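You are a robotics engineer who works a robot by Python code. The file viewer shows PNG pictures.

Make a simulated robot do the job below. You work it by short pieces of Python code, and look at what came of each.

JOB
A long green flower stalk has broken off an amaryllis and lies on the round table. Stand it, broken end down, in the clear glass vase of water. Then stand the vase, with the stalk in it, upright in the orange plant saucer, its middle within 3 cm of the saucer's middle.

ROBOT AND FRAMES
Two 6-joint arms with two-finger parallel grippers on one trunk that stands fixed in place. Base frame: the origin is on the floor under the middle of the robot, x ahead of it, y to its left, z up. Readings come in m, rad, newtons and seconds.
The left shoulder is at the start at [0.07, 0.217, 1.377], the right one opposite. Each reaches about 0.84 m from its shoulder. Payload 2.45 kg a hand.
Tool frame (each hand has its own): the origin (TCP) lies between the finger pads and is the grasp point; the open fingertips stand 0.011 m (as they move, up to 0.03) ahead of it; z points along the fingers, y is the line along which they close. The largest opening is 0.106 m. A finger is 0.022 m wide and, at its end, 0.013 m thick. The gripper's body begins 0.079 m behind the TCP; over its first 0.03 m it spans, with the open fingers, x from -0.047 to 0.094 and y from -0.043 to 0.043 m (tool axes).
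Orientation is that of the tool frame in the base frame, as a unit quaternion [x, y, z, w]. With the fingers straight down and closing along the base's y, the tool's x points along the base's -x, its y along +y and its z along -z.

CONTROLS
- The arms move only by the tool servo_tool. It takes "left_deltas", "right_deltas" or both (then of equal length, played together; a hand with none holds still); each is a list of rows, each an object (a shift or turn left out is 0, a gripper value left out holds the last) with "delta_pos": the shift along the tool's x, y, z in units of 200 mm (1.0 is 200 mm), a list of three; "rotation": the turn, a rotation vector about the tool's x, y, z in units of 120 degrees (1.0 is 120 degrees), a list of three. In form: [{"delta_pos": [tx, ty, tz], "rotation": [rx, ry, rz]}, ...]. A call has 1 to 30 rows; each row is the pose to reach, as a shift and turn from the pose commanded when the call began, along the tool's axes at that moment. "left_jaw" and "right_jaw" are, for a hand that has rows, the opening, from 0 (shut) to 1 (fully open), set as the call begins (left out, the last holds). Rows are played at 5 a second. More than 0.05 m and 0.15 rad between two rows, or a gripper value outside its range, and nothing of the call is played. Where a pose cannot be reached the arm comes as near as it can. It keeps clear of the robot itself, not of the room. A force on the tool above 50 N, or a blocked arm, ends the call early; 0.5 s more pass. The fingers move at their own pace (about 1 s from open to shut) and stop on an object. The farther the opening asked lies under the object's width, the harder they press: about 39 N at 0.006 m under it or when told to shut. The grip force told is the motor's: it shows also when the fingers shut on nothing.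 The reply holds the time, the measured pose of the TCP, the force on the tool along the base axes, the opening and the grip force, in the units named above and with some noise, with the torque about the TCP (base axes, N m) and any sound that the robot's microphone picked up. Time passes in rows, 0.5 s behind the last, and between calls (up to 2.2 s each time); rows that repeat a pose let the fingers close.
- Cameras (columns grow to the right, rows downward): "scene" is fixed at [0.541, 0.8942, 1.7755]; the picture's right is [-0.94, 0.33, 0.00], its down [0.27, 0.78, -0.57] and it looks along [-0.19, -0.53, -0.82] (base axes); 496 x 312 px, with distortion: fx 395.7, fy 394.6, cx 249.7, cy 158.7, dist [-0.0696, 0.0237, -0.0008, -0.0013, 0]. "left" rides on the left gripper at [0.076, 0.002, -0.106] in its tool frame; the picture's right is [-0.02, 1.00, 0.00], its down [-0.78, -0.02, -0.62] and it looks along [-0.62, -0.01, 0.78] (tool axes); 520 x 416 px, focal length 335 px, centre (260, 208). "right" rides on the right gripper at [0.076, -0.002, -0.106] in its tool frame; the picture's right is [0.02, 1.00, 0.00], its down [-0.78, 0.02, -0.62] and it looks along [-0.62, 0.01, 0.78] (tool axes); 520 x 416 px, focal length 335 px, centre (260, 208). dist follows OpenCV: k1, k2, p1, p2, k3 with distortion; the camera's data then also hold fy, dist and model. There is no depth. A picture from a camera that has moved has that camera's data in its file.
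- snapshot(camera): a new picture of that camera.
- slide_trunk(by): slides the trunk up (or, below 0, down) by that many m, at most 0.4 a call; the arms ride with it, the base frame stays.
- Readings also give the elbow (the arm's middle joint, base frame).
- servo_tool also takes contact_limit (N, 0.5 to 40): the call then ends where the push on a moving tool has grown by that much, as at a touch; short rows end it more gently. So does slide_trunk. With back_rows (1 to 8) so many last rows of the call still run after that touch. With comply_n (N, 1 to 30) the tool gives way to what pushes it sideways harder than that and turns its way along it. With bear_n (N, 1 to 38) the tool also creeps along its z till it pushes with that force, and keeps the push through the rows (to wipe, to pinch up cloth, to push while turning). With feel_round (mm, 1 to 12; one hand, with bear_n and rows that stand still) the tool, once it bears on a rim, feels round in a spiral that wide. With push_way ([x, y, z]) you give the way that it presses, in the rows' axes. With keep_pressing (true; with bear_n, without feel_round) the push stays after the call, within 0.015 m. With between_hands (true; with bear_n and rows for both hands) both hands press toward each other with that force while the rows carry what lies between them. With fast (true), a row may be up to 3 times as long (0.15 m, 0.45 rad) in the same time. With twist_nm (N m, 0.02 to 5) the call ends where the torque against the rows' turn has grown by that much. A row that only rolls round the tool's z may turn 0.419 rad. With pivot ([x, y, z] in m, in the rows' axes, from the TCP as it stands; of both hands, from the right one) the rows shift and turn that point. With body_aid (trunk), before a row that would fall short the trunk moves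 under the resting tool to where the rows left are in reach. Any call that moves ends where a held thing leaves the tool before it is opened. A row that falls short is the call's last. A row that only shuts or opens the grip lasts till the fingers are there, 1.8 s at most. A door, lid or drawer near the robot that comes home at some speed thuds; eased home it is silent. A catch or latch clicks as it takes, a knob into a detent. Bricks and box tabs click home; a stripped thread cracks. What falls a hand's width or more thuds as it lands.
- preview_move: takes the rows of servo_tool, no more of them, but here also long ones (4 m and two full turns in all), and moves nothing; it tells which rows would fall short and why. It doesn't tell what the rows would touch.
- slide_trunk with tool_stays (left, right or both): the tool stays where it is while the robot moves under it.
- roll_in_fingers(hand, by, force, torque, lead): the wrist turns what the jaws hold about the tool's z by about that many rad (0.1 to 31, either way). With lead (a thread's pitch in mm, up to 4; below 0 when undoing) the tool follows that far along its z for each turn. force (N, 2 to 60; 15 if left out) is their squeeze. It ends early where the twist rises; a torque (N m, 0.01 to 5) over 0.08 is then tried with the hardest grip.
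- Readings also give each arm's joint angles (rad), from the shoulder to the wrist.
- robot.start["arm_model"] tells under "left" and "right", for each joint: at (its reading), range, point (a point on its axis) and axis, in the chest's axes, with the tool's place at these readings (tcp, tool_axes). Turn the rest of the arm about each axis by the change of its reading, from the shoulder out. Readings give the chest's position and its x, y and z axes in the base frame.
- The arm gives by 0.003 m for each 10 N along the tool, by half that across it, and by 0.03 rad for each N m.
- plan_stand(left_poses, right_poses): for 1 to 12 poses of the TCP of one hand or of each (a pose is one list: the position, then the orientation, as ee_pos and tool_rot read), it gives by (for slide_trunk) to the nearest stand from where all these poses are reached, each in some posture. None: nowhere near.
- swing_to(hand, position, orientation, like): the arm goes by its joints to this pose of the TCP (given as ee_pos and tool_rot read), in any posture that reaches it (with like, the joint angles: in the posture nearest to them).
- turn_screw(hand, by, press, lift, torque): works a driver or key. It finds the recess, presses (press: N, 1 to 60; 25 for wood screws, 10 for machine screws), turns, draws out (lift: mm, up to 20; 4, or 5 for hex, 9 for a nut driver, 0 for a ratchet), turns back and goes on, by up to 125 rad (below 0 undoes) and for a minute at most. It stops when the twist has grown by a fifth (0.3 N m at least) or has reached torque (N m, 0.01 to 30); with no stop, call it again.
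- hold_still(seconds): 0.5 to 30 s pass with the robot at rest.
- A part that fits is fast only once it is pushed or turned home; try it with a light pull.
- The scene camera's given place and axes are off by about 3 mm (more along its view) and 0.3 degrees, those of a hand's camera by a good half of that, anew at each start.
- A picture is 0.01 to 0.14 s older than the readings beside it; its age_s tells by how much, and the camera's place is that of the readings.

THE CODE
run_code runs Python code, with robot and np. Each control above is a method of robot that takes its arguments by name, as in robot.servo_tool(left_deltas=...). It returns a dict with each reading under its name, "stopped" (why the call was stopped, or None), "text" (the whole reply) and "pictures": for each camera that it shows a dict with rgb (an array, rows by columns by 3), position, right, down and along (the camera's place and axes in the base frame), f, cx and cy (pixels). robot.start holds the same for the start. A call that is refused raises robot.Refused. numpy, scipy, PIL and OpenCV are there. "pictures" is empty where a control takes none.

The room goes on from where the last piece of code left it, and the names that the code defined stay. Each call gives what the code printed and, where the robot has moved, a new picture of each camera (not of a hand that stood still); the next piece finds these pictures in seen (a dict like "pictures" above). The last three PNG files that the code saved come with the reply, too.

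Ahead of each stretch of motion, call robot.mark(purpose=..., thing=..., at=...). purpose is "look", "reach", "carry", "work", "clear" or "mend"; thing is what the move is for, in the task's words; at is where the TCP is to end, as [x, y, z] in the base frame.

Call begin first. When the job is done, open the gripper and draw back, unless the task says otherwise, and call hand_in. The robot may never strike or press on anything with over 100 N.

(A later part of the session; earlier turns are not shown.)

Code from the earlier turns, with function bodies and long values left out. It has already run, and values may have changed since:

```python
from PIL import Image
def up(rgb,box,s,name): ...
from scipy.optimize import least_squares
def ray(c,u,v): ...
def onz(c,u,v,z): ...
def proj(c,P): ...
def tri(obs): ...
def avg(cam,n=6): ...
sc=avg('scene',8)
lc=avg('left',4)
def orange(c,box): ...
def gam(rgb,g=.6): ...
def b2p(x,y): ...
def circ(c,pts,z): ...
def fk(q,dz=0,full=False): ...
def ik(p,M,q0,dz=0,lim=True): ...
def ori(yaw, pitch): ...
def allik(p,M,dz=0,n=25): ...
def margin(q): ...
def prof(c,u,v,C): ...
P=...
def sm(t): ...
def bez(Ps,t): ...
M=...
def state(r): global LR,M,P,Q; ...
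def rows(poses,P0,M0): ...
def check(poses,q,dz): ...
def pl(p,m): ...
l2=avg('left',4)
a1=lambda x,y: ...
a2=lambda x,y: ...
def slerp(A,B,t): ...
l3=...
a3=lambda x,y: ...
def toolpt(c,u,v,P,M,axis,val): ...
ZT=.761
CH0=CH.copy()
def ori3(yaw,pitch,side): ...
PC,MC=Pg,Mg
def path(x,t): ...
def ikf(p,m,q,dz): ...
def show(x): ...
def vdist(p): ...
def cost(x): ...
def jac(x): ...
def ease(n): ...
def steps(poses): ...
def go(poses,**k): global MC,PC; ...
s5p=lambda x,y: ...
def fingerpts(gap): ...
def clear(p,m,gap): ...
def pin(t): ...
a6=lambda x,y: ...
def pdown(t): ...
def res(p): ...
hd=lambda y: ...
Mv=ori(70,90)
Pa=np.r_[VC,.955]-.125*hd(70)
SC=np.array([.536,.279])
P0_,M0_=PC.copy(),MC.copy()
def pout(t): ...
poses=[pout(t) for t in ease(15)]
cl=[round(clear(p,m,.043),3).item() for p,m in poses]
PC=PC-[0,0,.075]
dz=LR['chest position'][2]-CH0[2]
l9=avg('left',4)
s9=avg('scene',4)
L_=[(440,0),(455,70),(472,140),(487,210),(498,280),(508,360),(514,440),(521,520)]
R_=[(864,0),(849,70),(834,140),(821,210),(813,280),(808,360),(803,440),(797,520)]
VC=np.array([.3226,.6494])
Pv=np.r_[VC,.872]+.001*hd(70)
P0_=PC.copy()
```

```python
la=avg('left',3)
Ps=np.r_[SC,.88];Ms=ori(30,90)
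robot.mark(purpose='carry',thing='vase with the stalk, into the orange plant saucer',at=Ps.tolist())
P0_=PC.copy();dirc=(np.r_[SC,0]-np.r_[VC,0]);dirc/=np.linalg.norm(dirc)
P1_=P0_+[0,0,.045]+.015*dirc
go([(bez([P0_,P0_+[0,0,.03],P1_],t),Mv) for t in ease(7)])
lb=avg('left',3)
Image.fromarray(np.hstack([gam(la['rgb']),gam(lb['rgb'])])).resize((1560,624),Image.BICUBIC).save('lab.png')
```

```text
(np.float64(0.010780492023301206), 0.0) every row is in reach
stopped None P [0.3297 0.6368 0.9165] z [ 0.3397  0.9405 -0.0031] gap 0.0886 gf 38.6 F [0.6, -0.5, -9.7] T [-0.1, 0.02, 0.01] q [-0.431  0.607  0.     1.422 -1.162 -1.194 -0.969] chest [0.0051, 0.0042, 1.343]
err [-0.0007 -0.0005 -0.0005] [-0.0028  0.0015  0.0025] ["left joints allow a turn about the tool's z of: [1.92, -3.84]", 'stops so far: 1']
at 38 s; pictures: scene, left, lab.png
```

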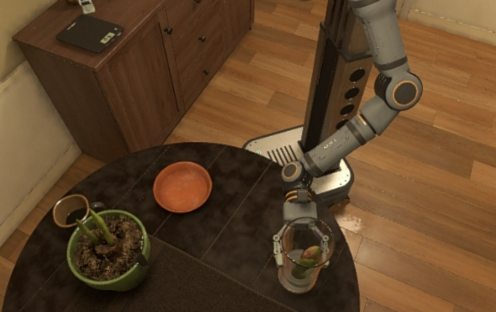

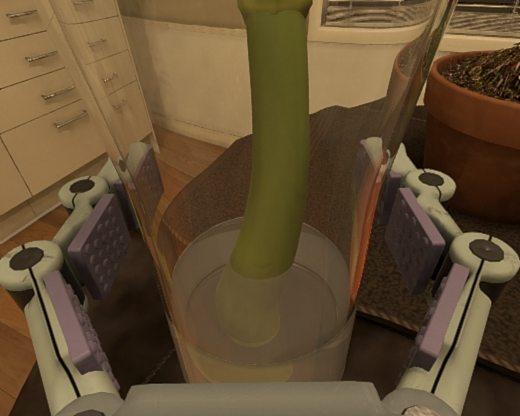

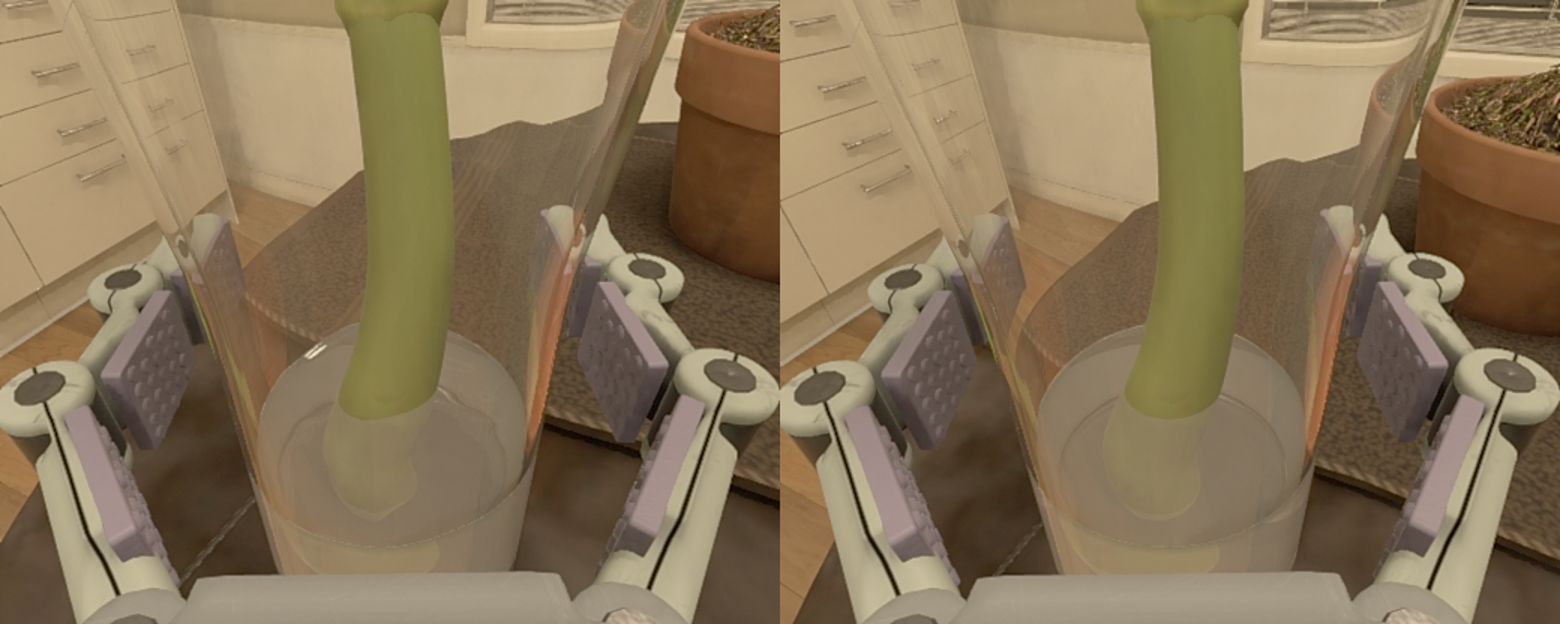

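```python
r1=[(128,450),(150,350),(235,250),(340,227),(450,245),(550,310),(620,410),(645,520),(617,643),(540,715),(430,742),(300,715),(190,630)]
r2=[(310,658),(400,682),(480,730),(540,790),(570,870),(550,935),(490,995),(420,1022),(330,1031),(210,1018)]
r3=[(372,743),(400,718),(460,704),(525,700),(600,706),(655,723),(680,749),(650,776),(590,790),(527,793),(450,787),(395,769)]
def res(p):
    o=[]
    for c,pts in ((lc,[a1(*x) for x in r1]),(l2,[a2(*x) for x in r2]),(l3,[a3(*x) for x in r3])):
        o+=[np.linalg.norm(onz(c,u,v,p[2])[:2]-p[:2])-p[3] for u,v in pts]
    return o
f=least_squares(res,[.535,.278,.79,.083]);print(f.x,np.std(f.fun))
assert np.linalg.norm(f.x[:2]-SC)<.008 and f.x[2]<.797
SC=f.x[:2].copy()
P0_=PC.copy();P2_=np.r_[SC,.915]+.001*hd(30)
n=20;tt=np.arange(1,n+1)/n;tt=tt-np.sin(2*np.pi*tt)/(2*np.pi)*.92
poses=[(bez([P0_,P0_+.05*dirc+[0,0,.02],P2_-.03*dirc+[0,0,.03],P2_],t),ori(70-40*sm(t),90)) for t in ease(20)]
print(np.round([np.linalg.norm(a[0]-b[0]) for a,b in zip([(PC,MC)]+poses,poses)],3))
go(poses)
ld=avg('left',3);up(gam(ld['rgb']),(0,0,520,416),2,'ld.png')
sd=avg('scene',4);up(gam(sd['rgb']),(110,80,270,240),6,'sd.png')
```

```text
[0.5348 0.2781 0.7895 0.0874] 0.0019521226070936054
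[0.002 0.007 0.014 0.02  0.023 0.026 0.029 0.031 0.032 0.032 0.032 0.031
 0.03  0.027 0.025 0.021 0.017 0.012 0.005 0.002]
(np.float64(0.03217221291942001), 0.05991872231384812) every row is in reach
stopped None P [0.5362 0.2779 0.9153] z [ 0.8624  0.5062 -0.003 ] gap 0.0886 gf 38.8 F [1.1, -0.5, -10.0] T [-0.04, 0.03, -0.04] q [-0.173 -0.131  0.     1.419 -2.187 -0.63  -1.004] chest [0.0061, 0.0015, 1.3431]
err [ 0.0006 -0.0007  0.0003] [0.003  0.0052 0.0072] ["left joints allow a turn about the tool's z of: [1.92, -4.014]", 'stops so far: 1']
at 42 s; pictures: scene, left, ld.png, sd.png
```

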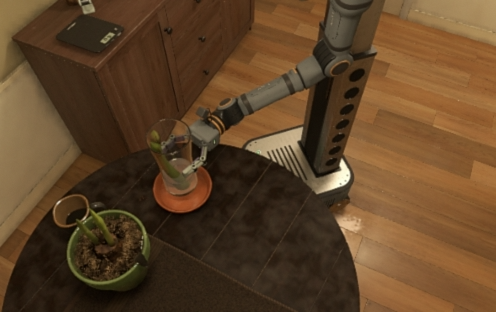

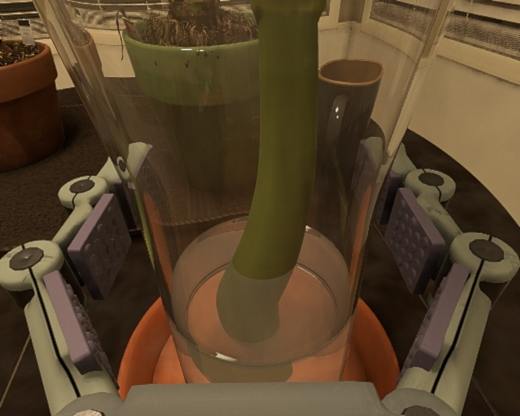

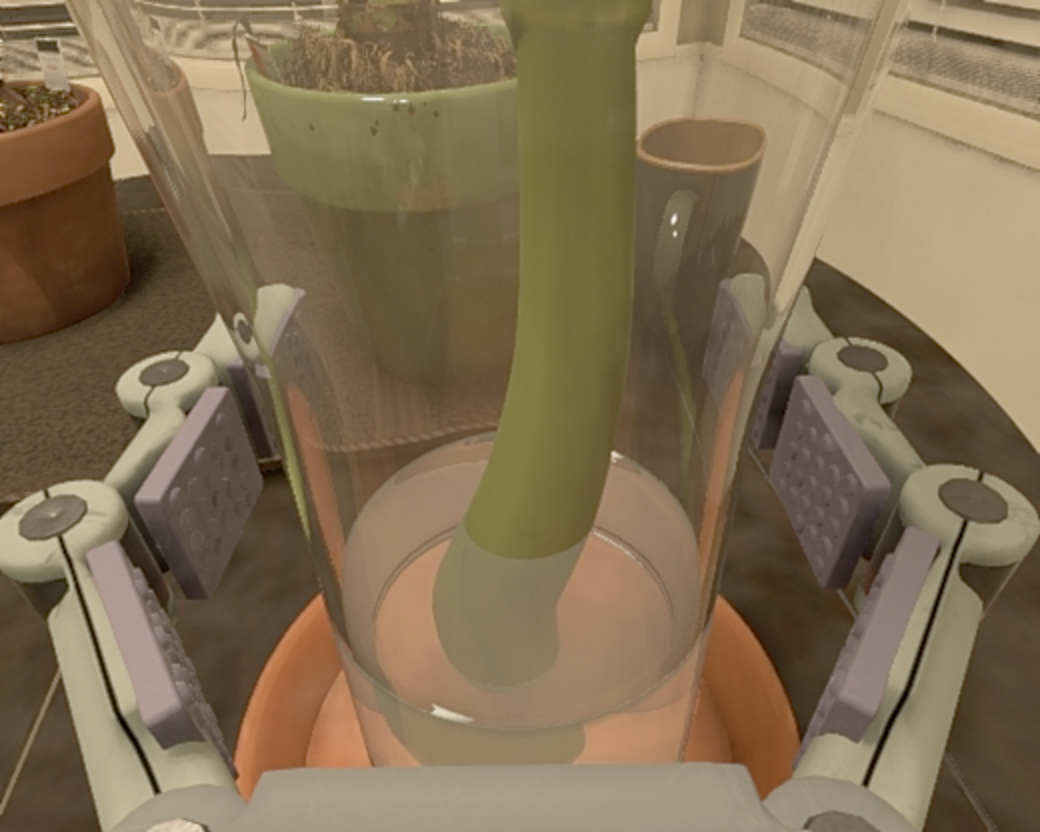

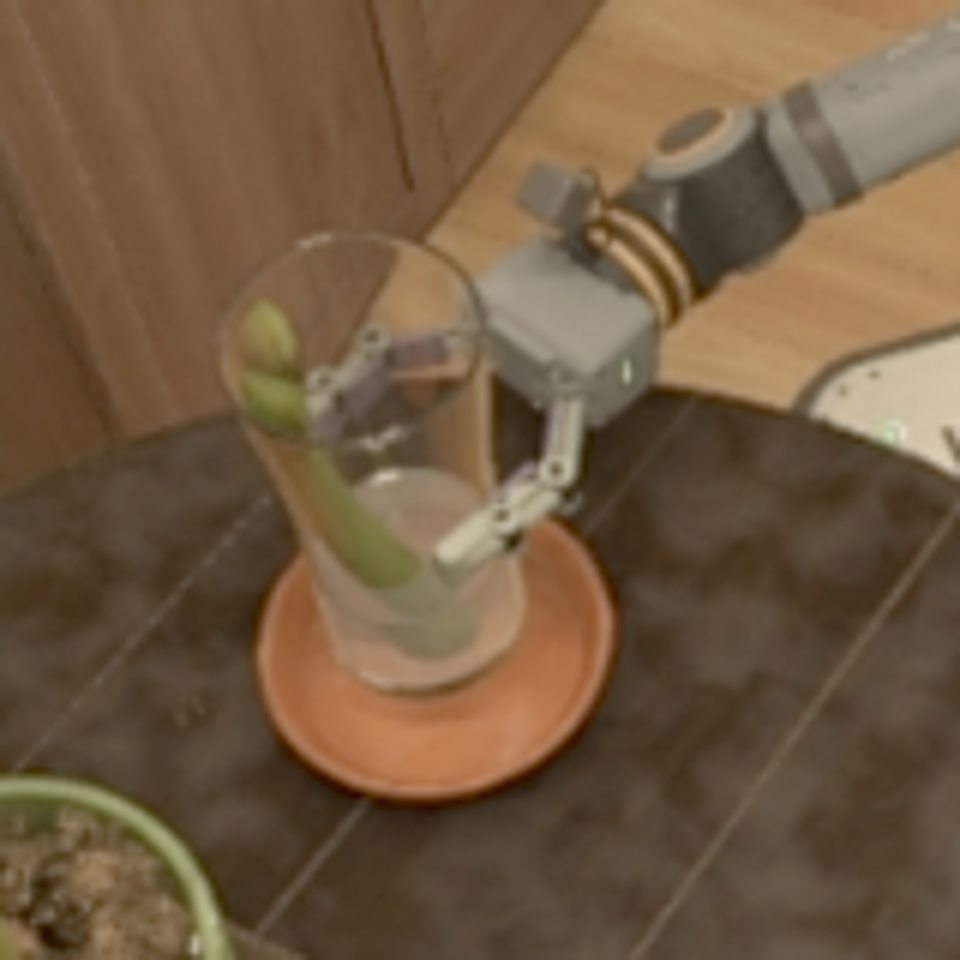

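```python
ad=lambda x,y:(x/2-.5,y/2-.5)
print(circ(ld,[ad(*p) for p in [(322,594),(285,635),(252,695),(236,760),(720,596),(760,650),(785,700),(799,742)]],.7895))
P0_=PC.copy()
go([(P0_-[0,0,d],Ms) for d in (.004,.012,.019,.023)])
assert LR['stopped'] is None
P0_=PC.copy()
go([(P0_-[0,0,d],Ms) for d in np.arange(.002,.0221,.002)],contact_limit=6)
```

```text
(array([0.5332, 0.2826, 0.0849]), np.float64(0.000392253576803779))
(np.float64(0.008000000000000007), 0.0) every row is in reach
stopped None P [0.537  0.2779 0.8896] z [ 0.8638  0.5038 -0.0037] gap 0.0886 gf 39.3 F [-0.3, 0.1, -9.7] T [-0.01, 0.06, -0.01] q [-0.133 -0.12   0.     1.3   -2.255 -0.679 -0.901] chest [0.006, 0.0016, 1.3431]
err [ 0.0014 -0.0007 -0.0024] [0.0003 0.0045 0.0044] ["left joints allow a turn about the tool's z of: [2.094, -3.84]", 'stops so far: 1']
(np.float64(0.0020000000000000018), 0.0) every row is in reach
stopped stopped in row 8 (left hand): the force on the tool changed by as much as was asked; the commanded pose now lies on the row's line, as far along as the tool got P [0.5347 0.2792 0.8807] z [ 0.8638  0.5038 -0.003 ] gap 0.0886 gf 39.0 F [1.2, 0.1, -7.0] T [0.02, -0.02, -0.05] q [-0.113 -0.113  0.     1.244 -2.283 -0.703 -0.857] chest [0.0057, 0.0012, 1.3431]
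err [0. 0. 0.] [0. 0. 0.] ["left joints allow a turn about the tool's z of: [2.094, -3.84]", 'stops so far: 1', "stopped in row 8 (left hand): the force on the tool changed by as much as was asked; the commanded pose now lies on the row's line, as far along as the tool got"]
at 45 s; pictures: scene, left
```

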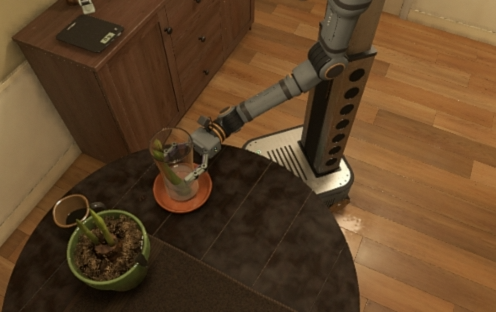

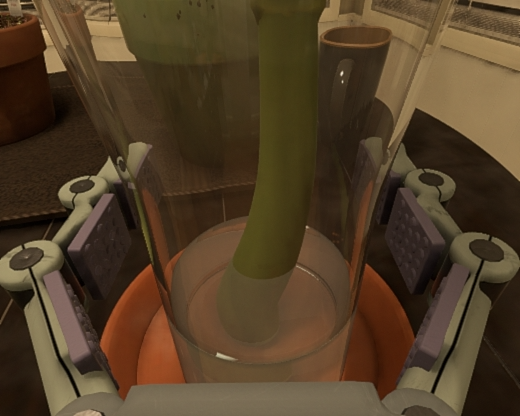

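```python
go([(PC-[0,0,.0013],MC)])
assert LR['left_ft_force'][2]>-8.5
Pb=PC-.125*hd(30)+[0,0,.01]
robot.mark(purpose='clear',thing='vase with the stalk',at=Pb.tolist())
state(robot.servo_tool(left_deltas=[{}],left_jaw=1.))
assert LR['left_finger_gap']>.103
P0_,M0_=PC.copy(),MC.copy()
go([(bez([P0_,P0_-.06*M0_[:,2],Pb],t),M0_) for t in ease(9)])
le=avg('left',4);up(gam(le['rgb']),(0,0,520,416),2.5,'le.png')
se=avg('scene',6);up(gam(se['rgb']),(110,90,270,240),6,'se.png')
Image.fromarray(np.vstack([gam(sc['rgb']),gam(se['rgb'])])).resize((992,1248),Image.BICUBIC).save('cmp.png')
```

```text
(np.float64(0.0012999999999999678), 0.0) every row is in reach
stopped None P [0.5347 0.2792 0.8807] z [ 0.8624  0.5062 -0.003 ] gap 0.0886 gf 38.6 F [0.7, 1.6, -5.5] T [0.08, 0.0, -0.03] q [-0.112 -0.115  0.     1.243 -2.285 -0.705 -0.857] chest [0.0062, 0.0014, 1.3445]
err [0.     0.     0.0013] [ 0.     -0.      0.0027] ["left joints allow a turn about the tool's z of: [2.094, -3.84]", 'stops so far: 1']
stopped None P [0.5352 0.2783 0.8822] z [ 0.8624  0.5062 -0.003 ] gap 0.1061 gf 0.1 F [-0.1, -0.6, -0.2] T [-0.02, 0.05, 0.02] q [-0.112 -0.113  0.     1.244 -2.279 -0.702 -0.86 ] chest [0.0034, 0.0001, 1.3434]
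(np.float64(0.019879744961933583), 0.0) left hand would fall short: row 4, 5, 6, 7, 8, 9 (row 4: the arm would meet the robot's body; short by 0.009 m and 0.0 rad; no clear posture reaches the last pose from here; it does with the tool turned by [-0.192, 0.314, -0.367] rad about the base axes; with body_aid the robot looks for a place from which the rows are in reach)
Traceback (most recent call last):
  File "code39", line 9, in <module>
    go([(bez([P0_,P0_-.06*M0_[:,2],Pb],t),M0_) for t in ease(9)])
    ~~^^^^^^^^^^^^^^^^^^^^^^^^^^^^^^^^^^^^^^^^^^^^^^^^^^^^^^^^^^^
  File "code24", line 10, in go
    assert 'left hand would fall short' not in pv
           ^^^^^^^^^^^^^^^^^^^^^^^^^^^^^^^^^^^^^^
AssertionError
at 47 s; pictures: scene, left
```

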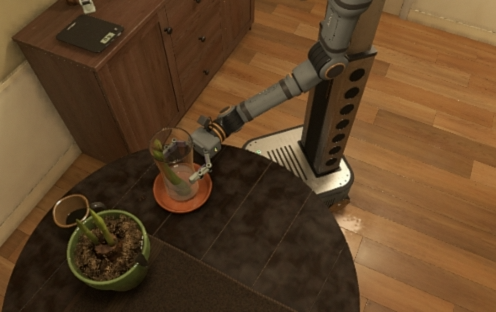

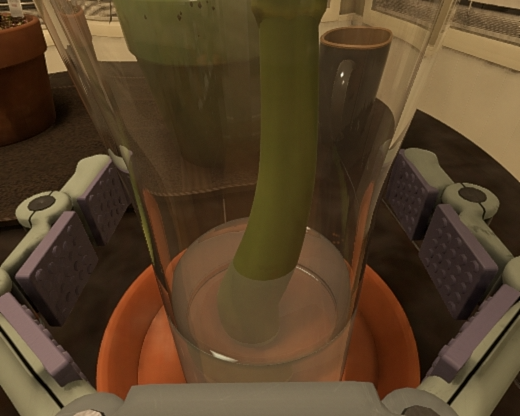

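```python
C0=PC.copy()
def pb(t,y1):
    y=30.3+(y1-30.3)*t**.9;return C0-.125*t*hd(y)+[0,0,.01*t*t],ori(y,90)
for y1 in (8,0,-8):
    poses=[pb(t,y1) for t in ease(12)]
    pv=robot.preview_move(left_deltas=rows(poses,PC,MC));print(y1,pv['text'])
    if 'left hand would fall short' not in pv: break
robot.mark(purpose='clear',thing='vase with the stalk',at=poses[-1][0].tolist())
go(poses)
le=avg('left',4);up(gam(le['rgb']),(0,0,520,416),2.5,'le.png')
se=avg('scene',6);up(gam(se['rgb']),(110,90,270,240),6,'se.png')
Image.fromarray(np.vstack([gam(sc['rgb']),gam(se['rgb'])])).resize((992,1248),Image.BICUBIC).save('cmp.png')
```

```text
8 every row is in reach
(np.float64(0.01388713075335317), 0.043130606400859826) every row is in reach
stopped None P [0.4124 0.2591 0.8874] z [0.9904 0.1382 0.0012] gap 0.1061 gf 0.1 F [0.0, -1.1, -0.5] T [0.0, 0.01, -0.01] q [-0.578  0.038  0.     1.614 -2.831 -0.555 -0.232] chest [0.0035, 0.0016, 1.3432]
err [ 0.0015 -0.0027 -0.002 ] [-0.0027 -0.0016 -0.0009] ["left joints allow a turn about the tool's z of: [2.793, -3.142]", 'stops so far: 1']
at 51 s; pictures: scene, left, le.png, se.png, cmp.png
```

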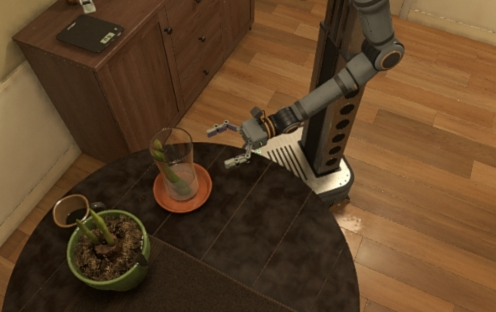

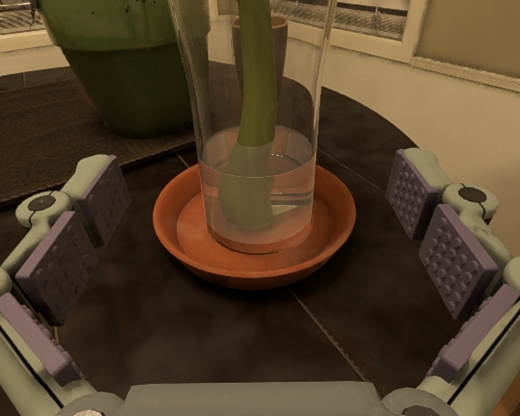

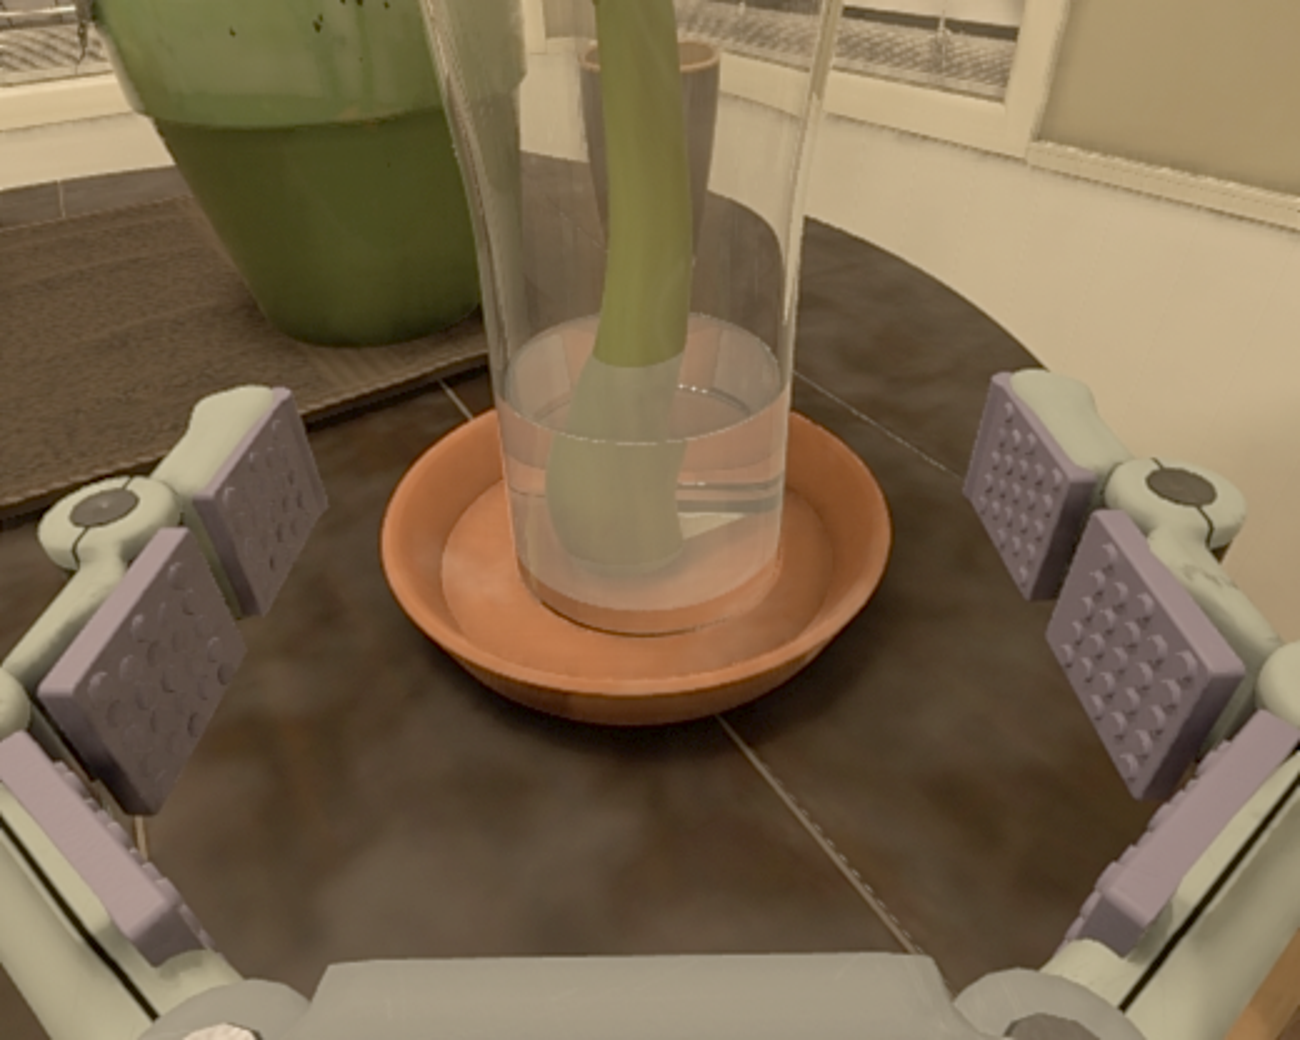

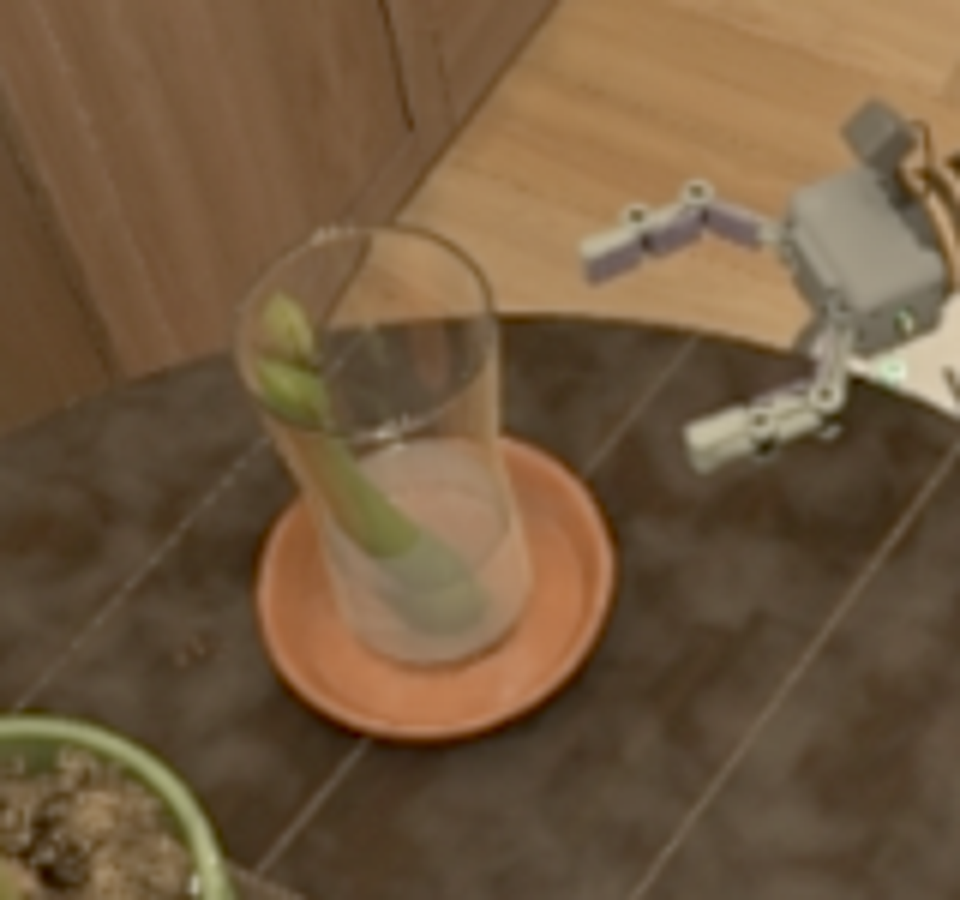

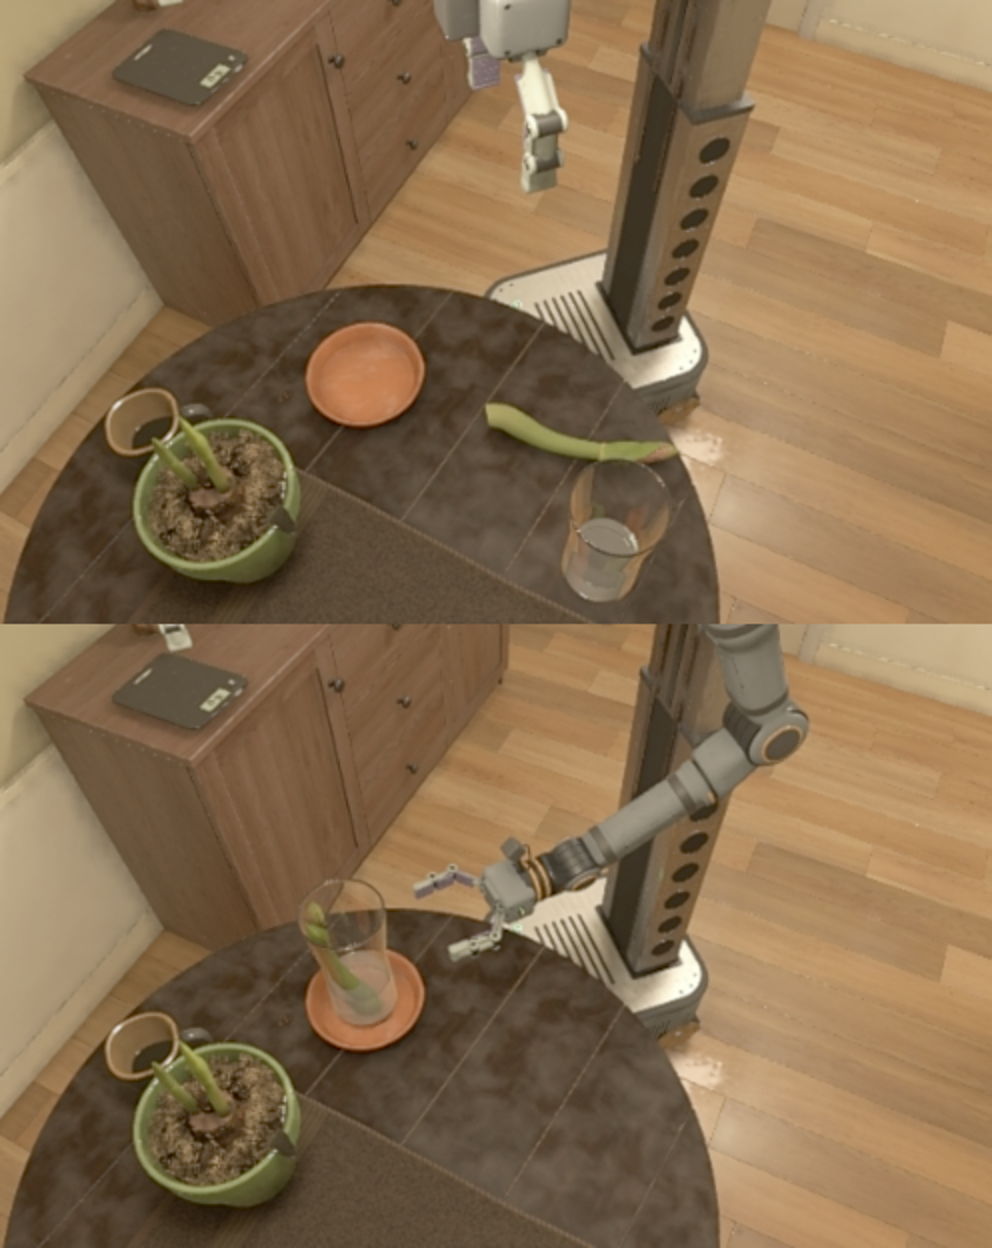

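```python
v=circ(le,[a3(*p) for p in [(519,570),(545,603),(590,626),(645,635),(700,628),(750,606),(778,570)]],.770)[0]
s_=circ(le,[a3(*p) for p in [(500,481),(462,515),(443,560),(448,605),(475,640),(800,636),(828,590),(832,545),(812,505),(787,483)]],.769)[0]
print(v,s_,np.linalg.norm(v[:2]-s_[:2]))
top=circ(se,[(110+x/6-.5,90+y/6-.5) for x,y in [(237,345),(260,280),(320,236),(380,227),(440,240),(485,285),(495,335),(465,395),(400,430),(330,435),(270,410)]],.989)[0];print(top)
```

```text
[0.5405 0.2796 0.0486] [0.5376 0.2837 0.0702] 0.00501238509779409
[0.5327 0.2793 0.0539]
at 51 s; pictures: none, as the robot has not moved
```

Request:
hand_in()

```text
Handed in.
```

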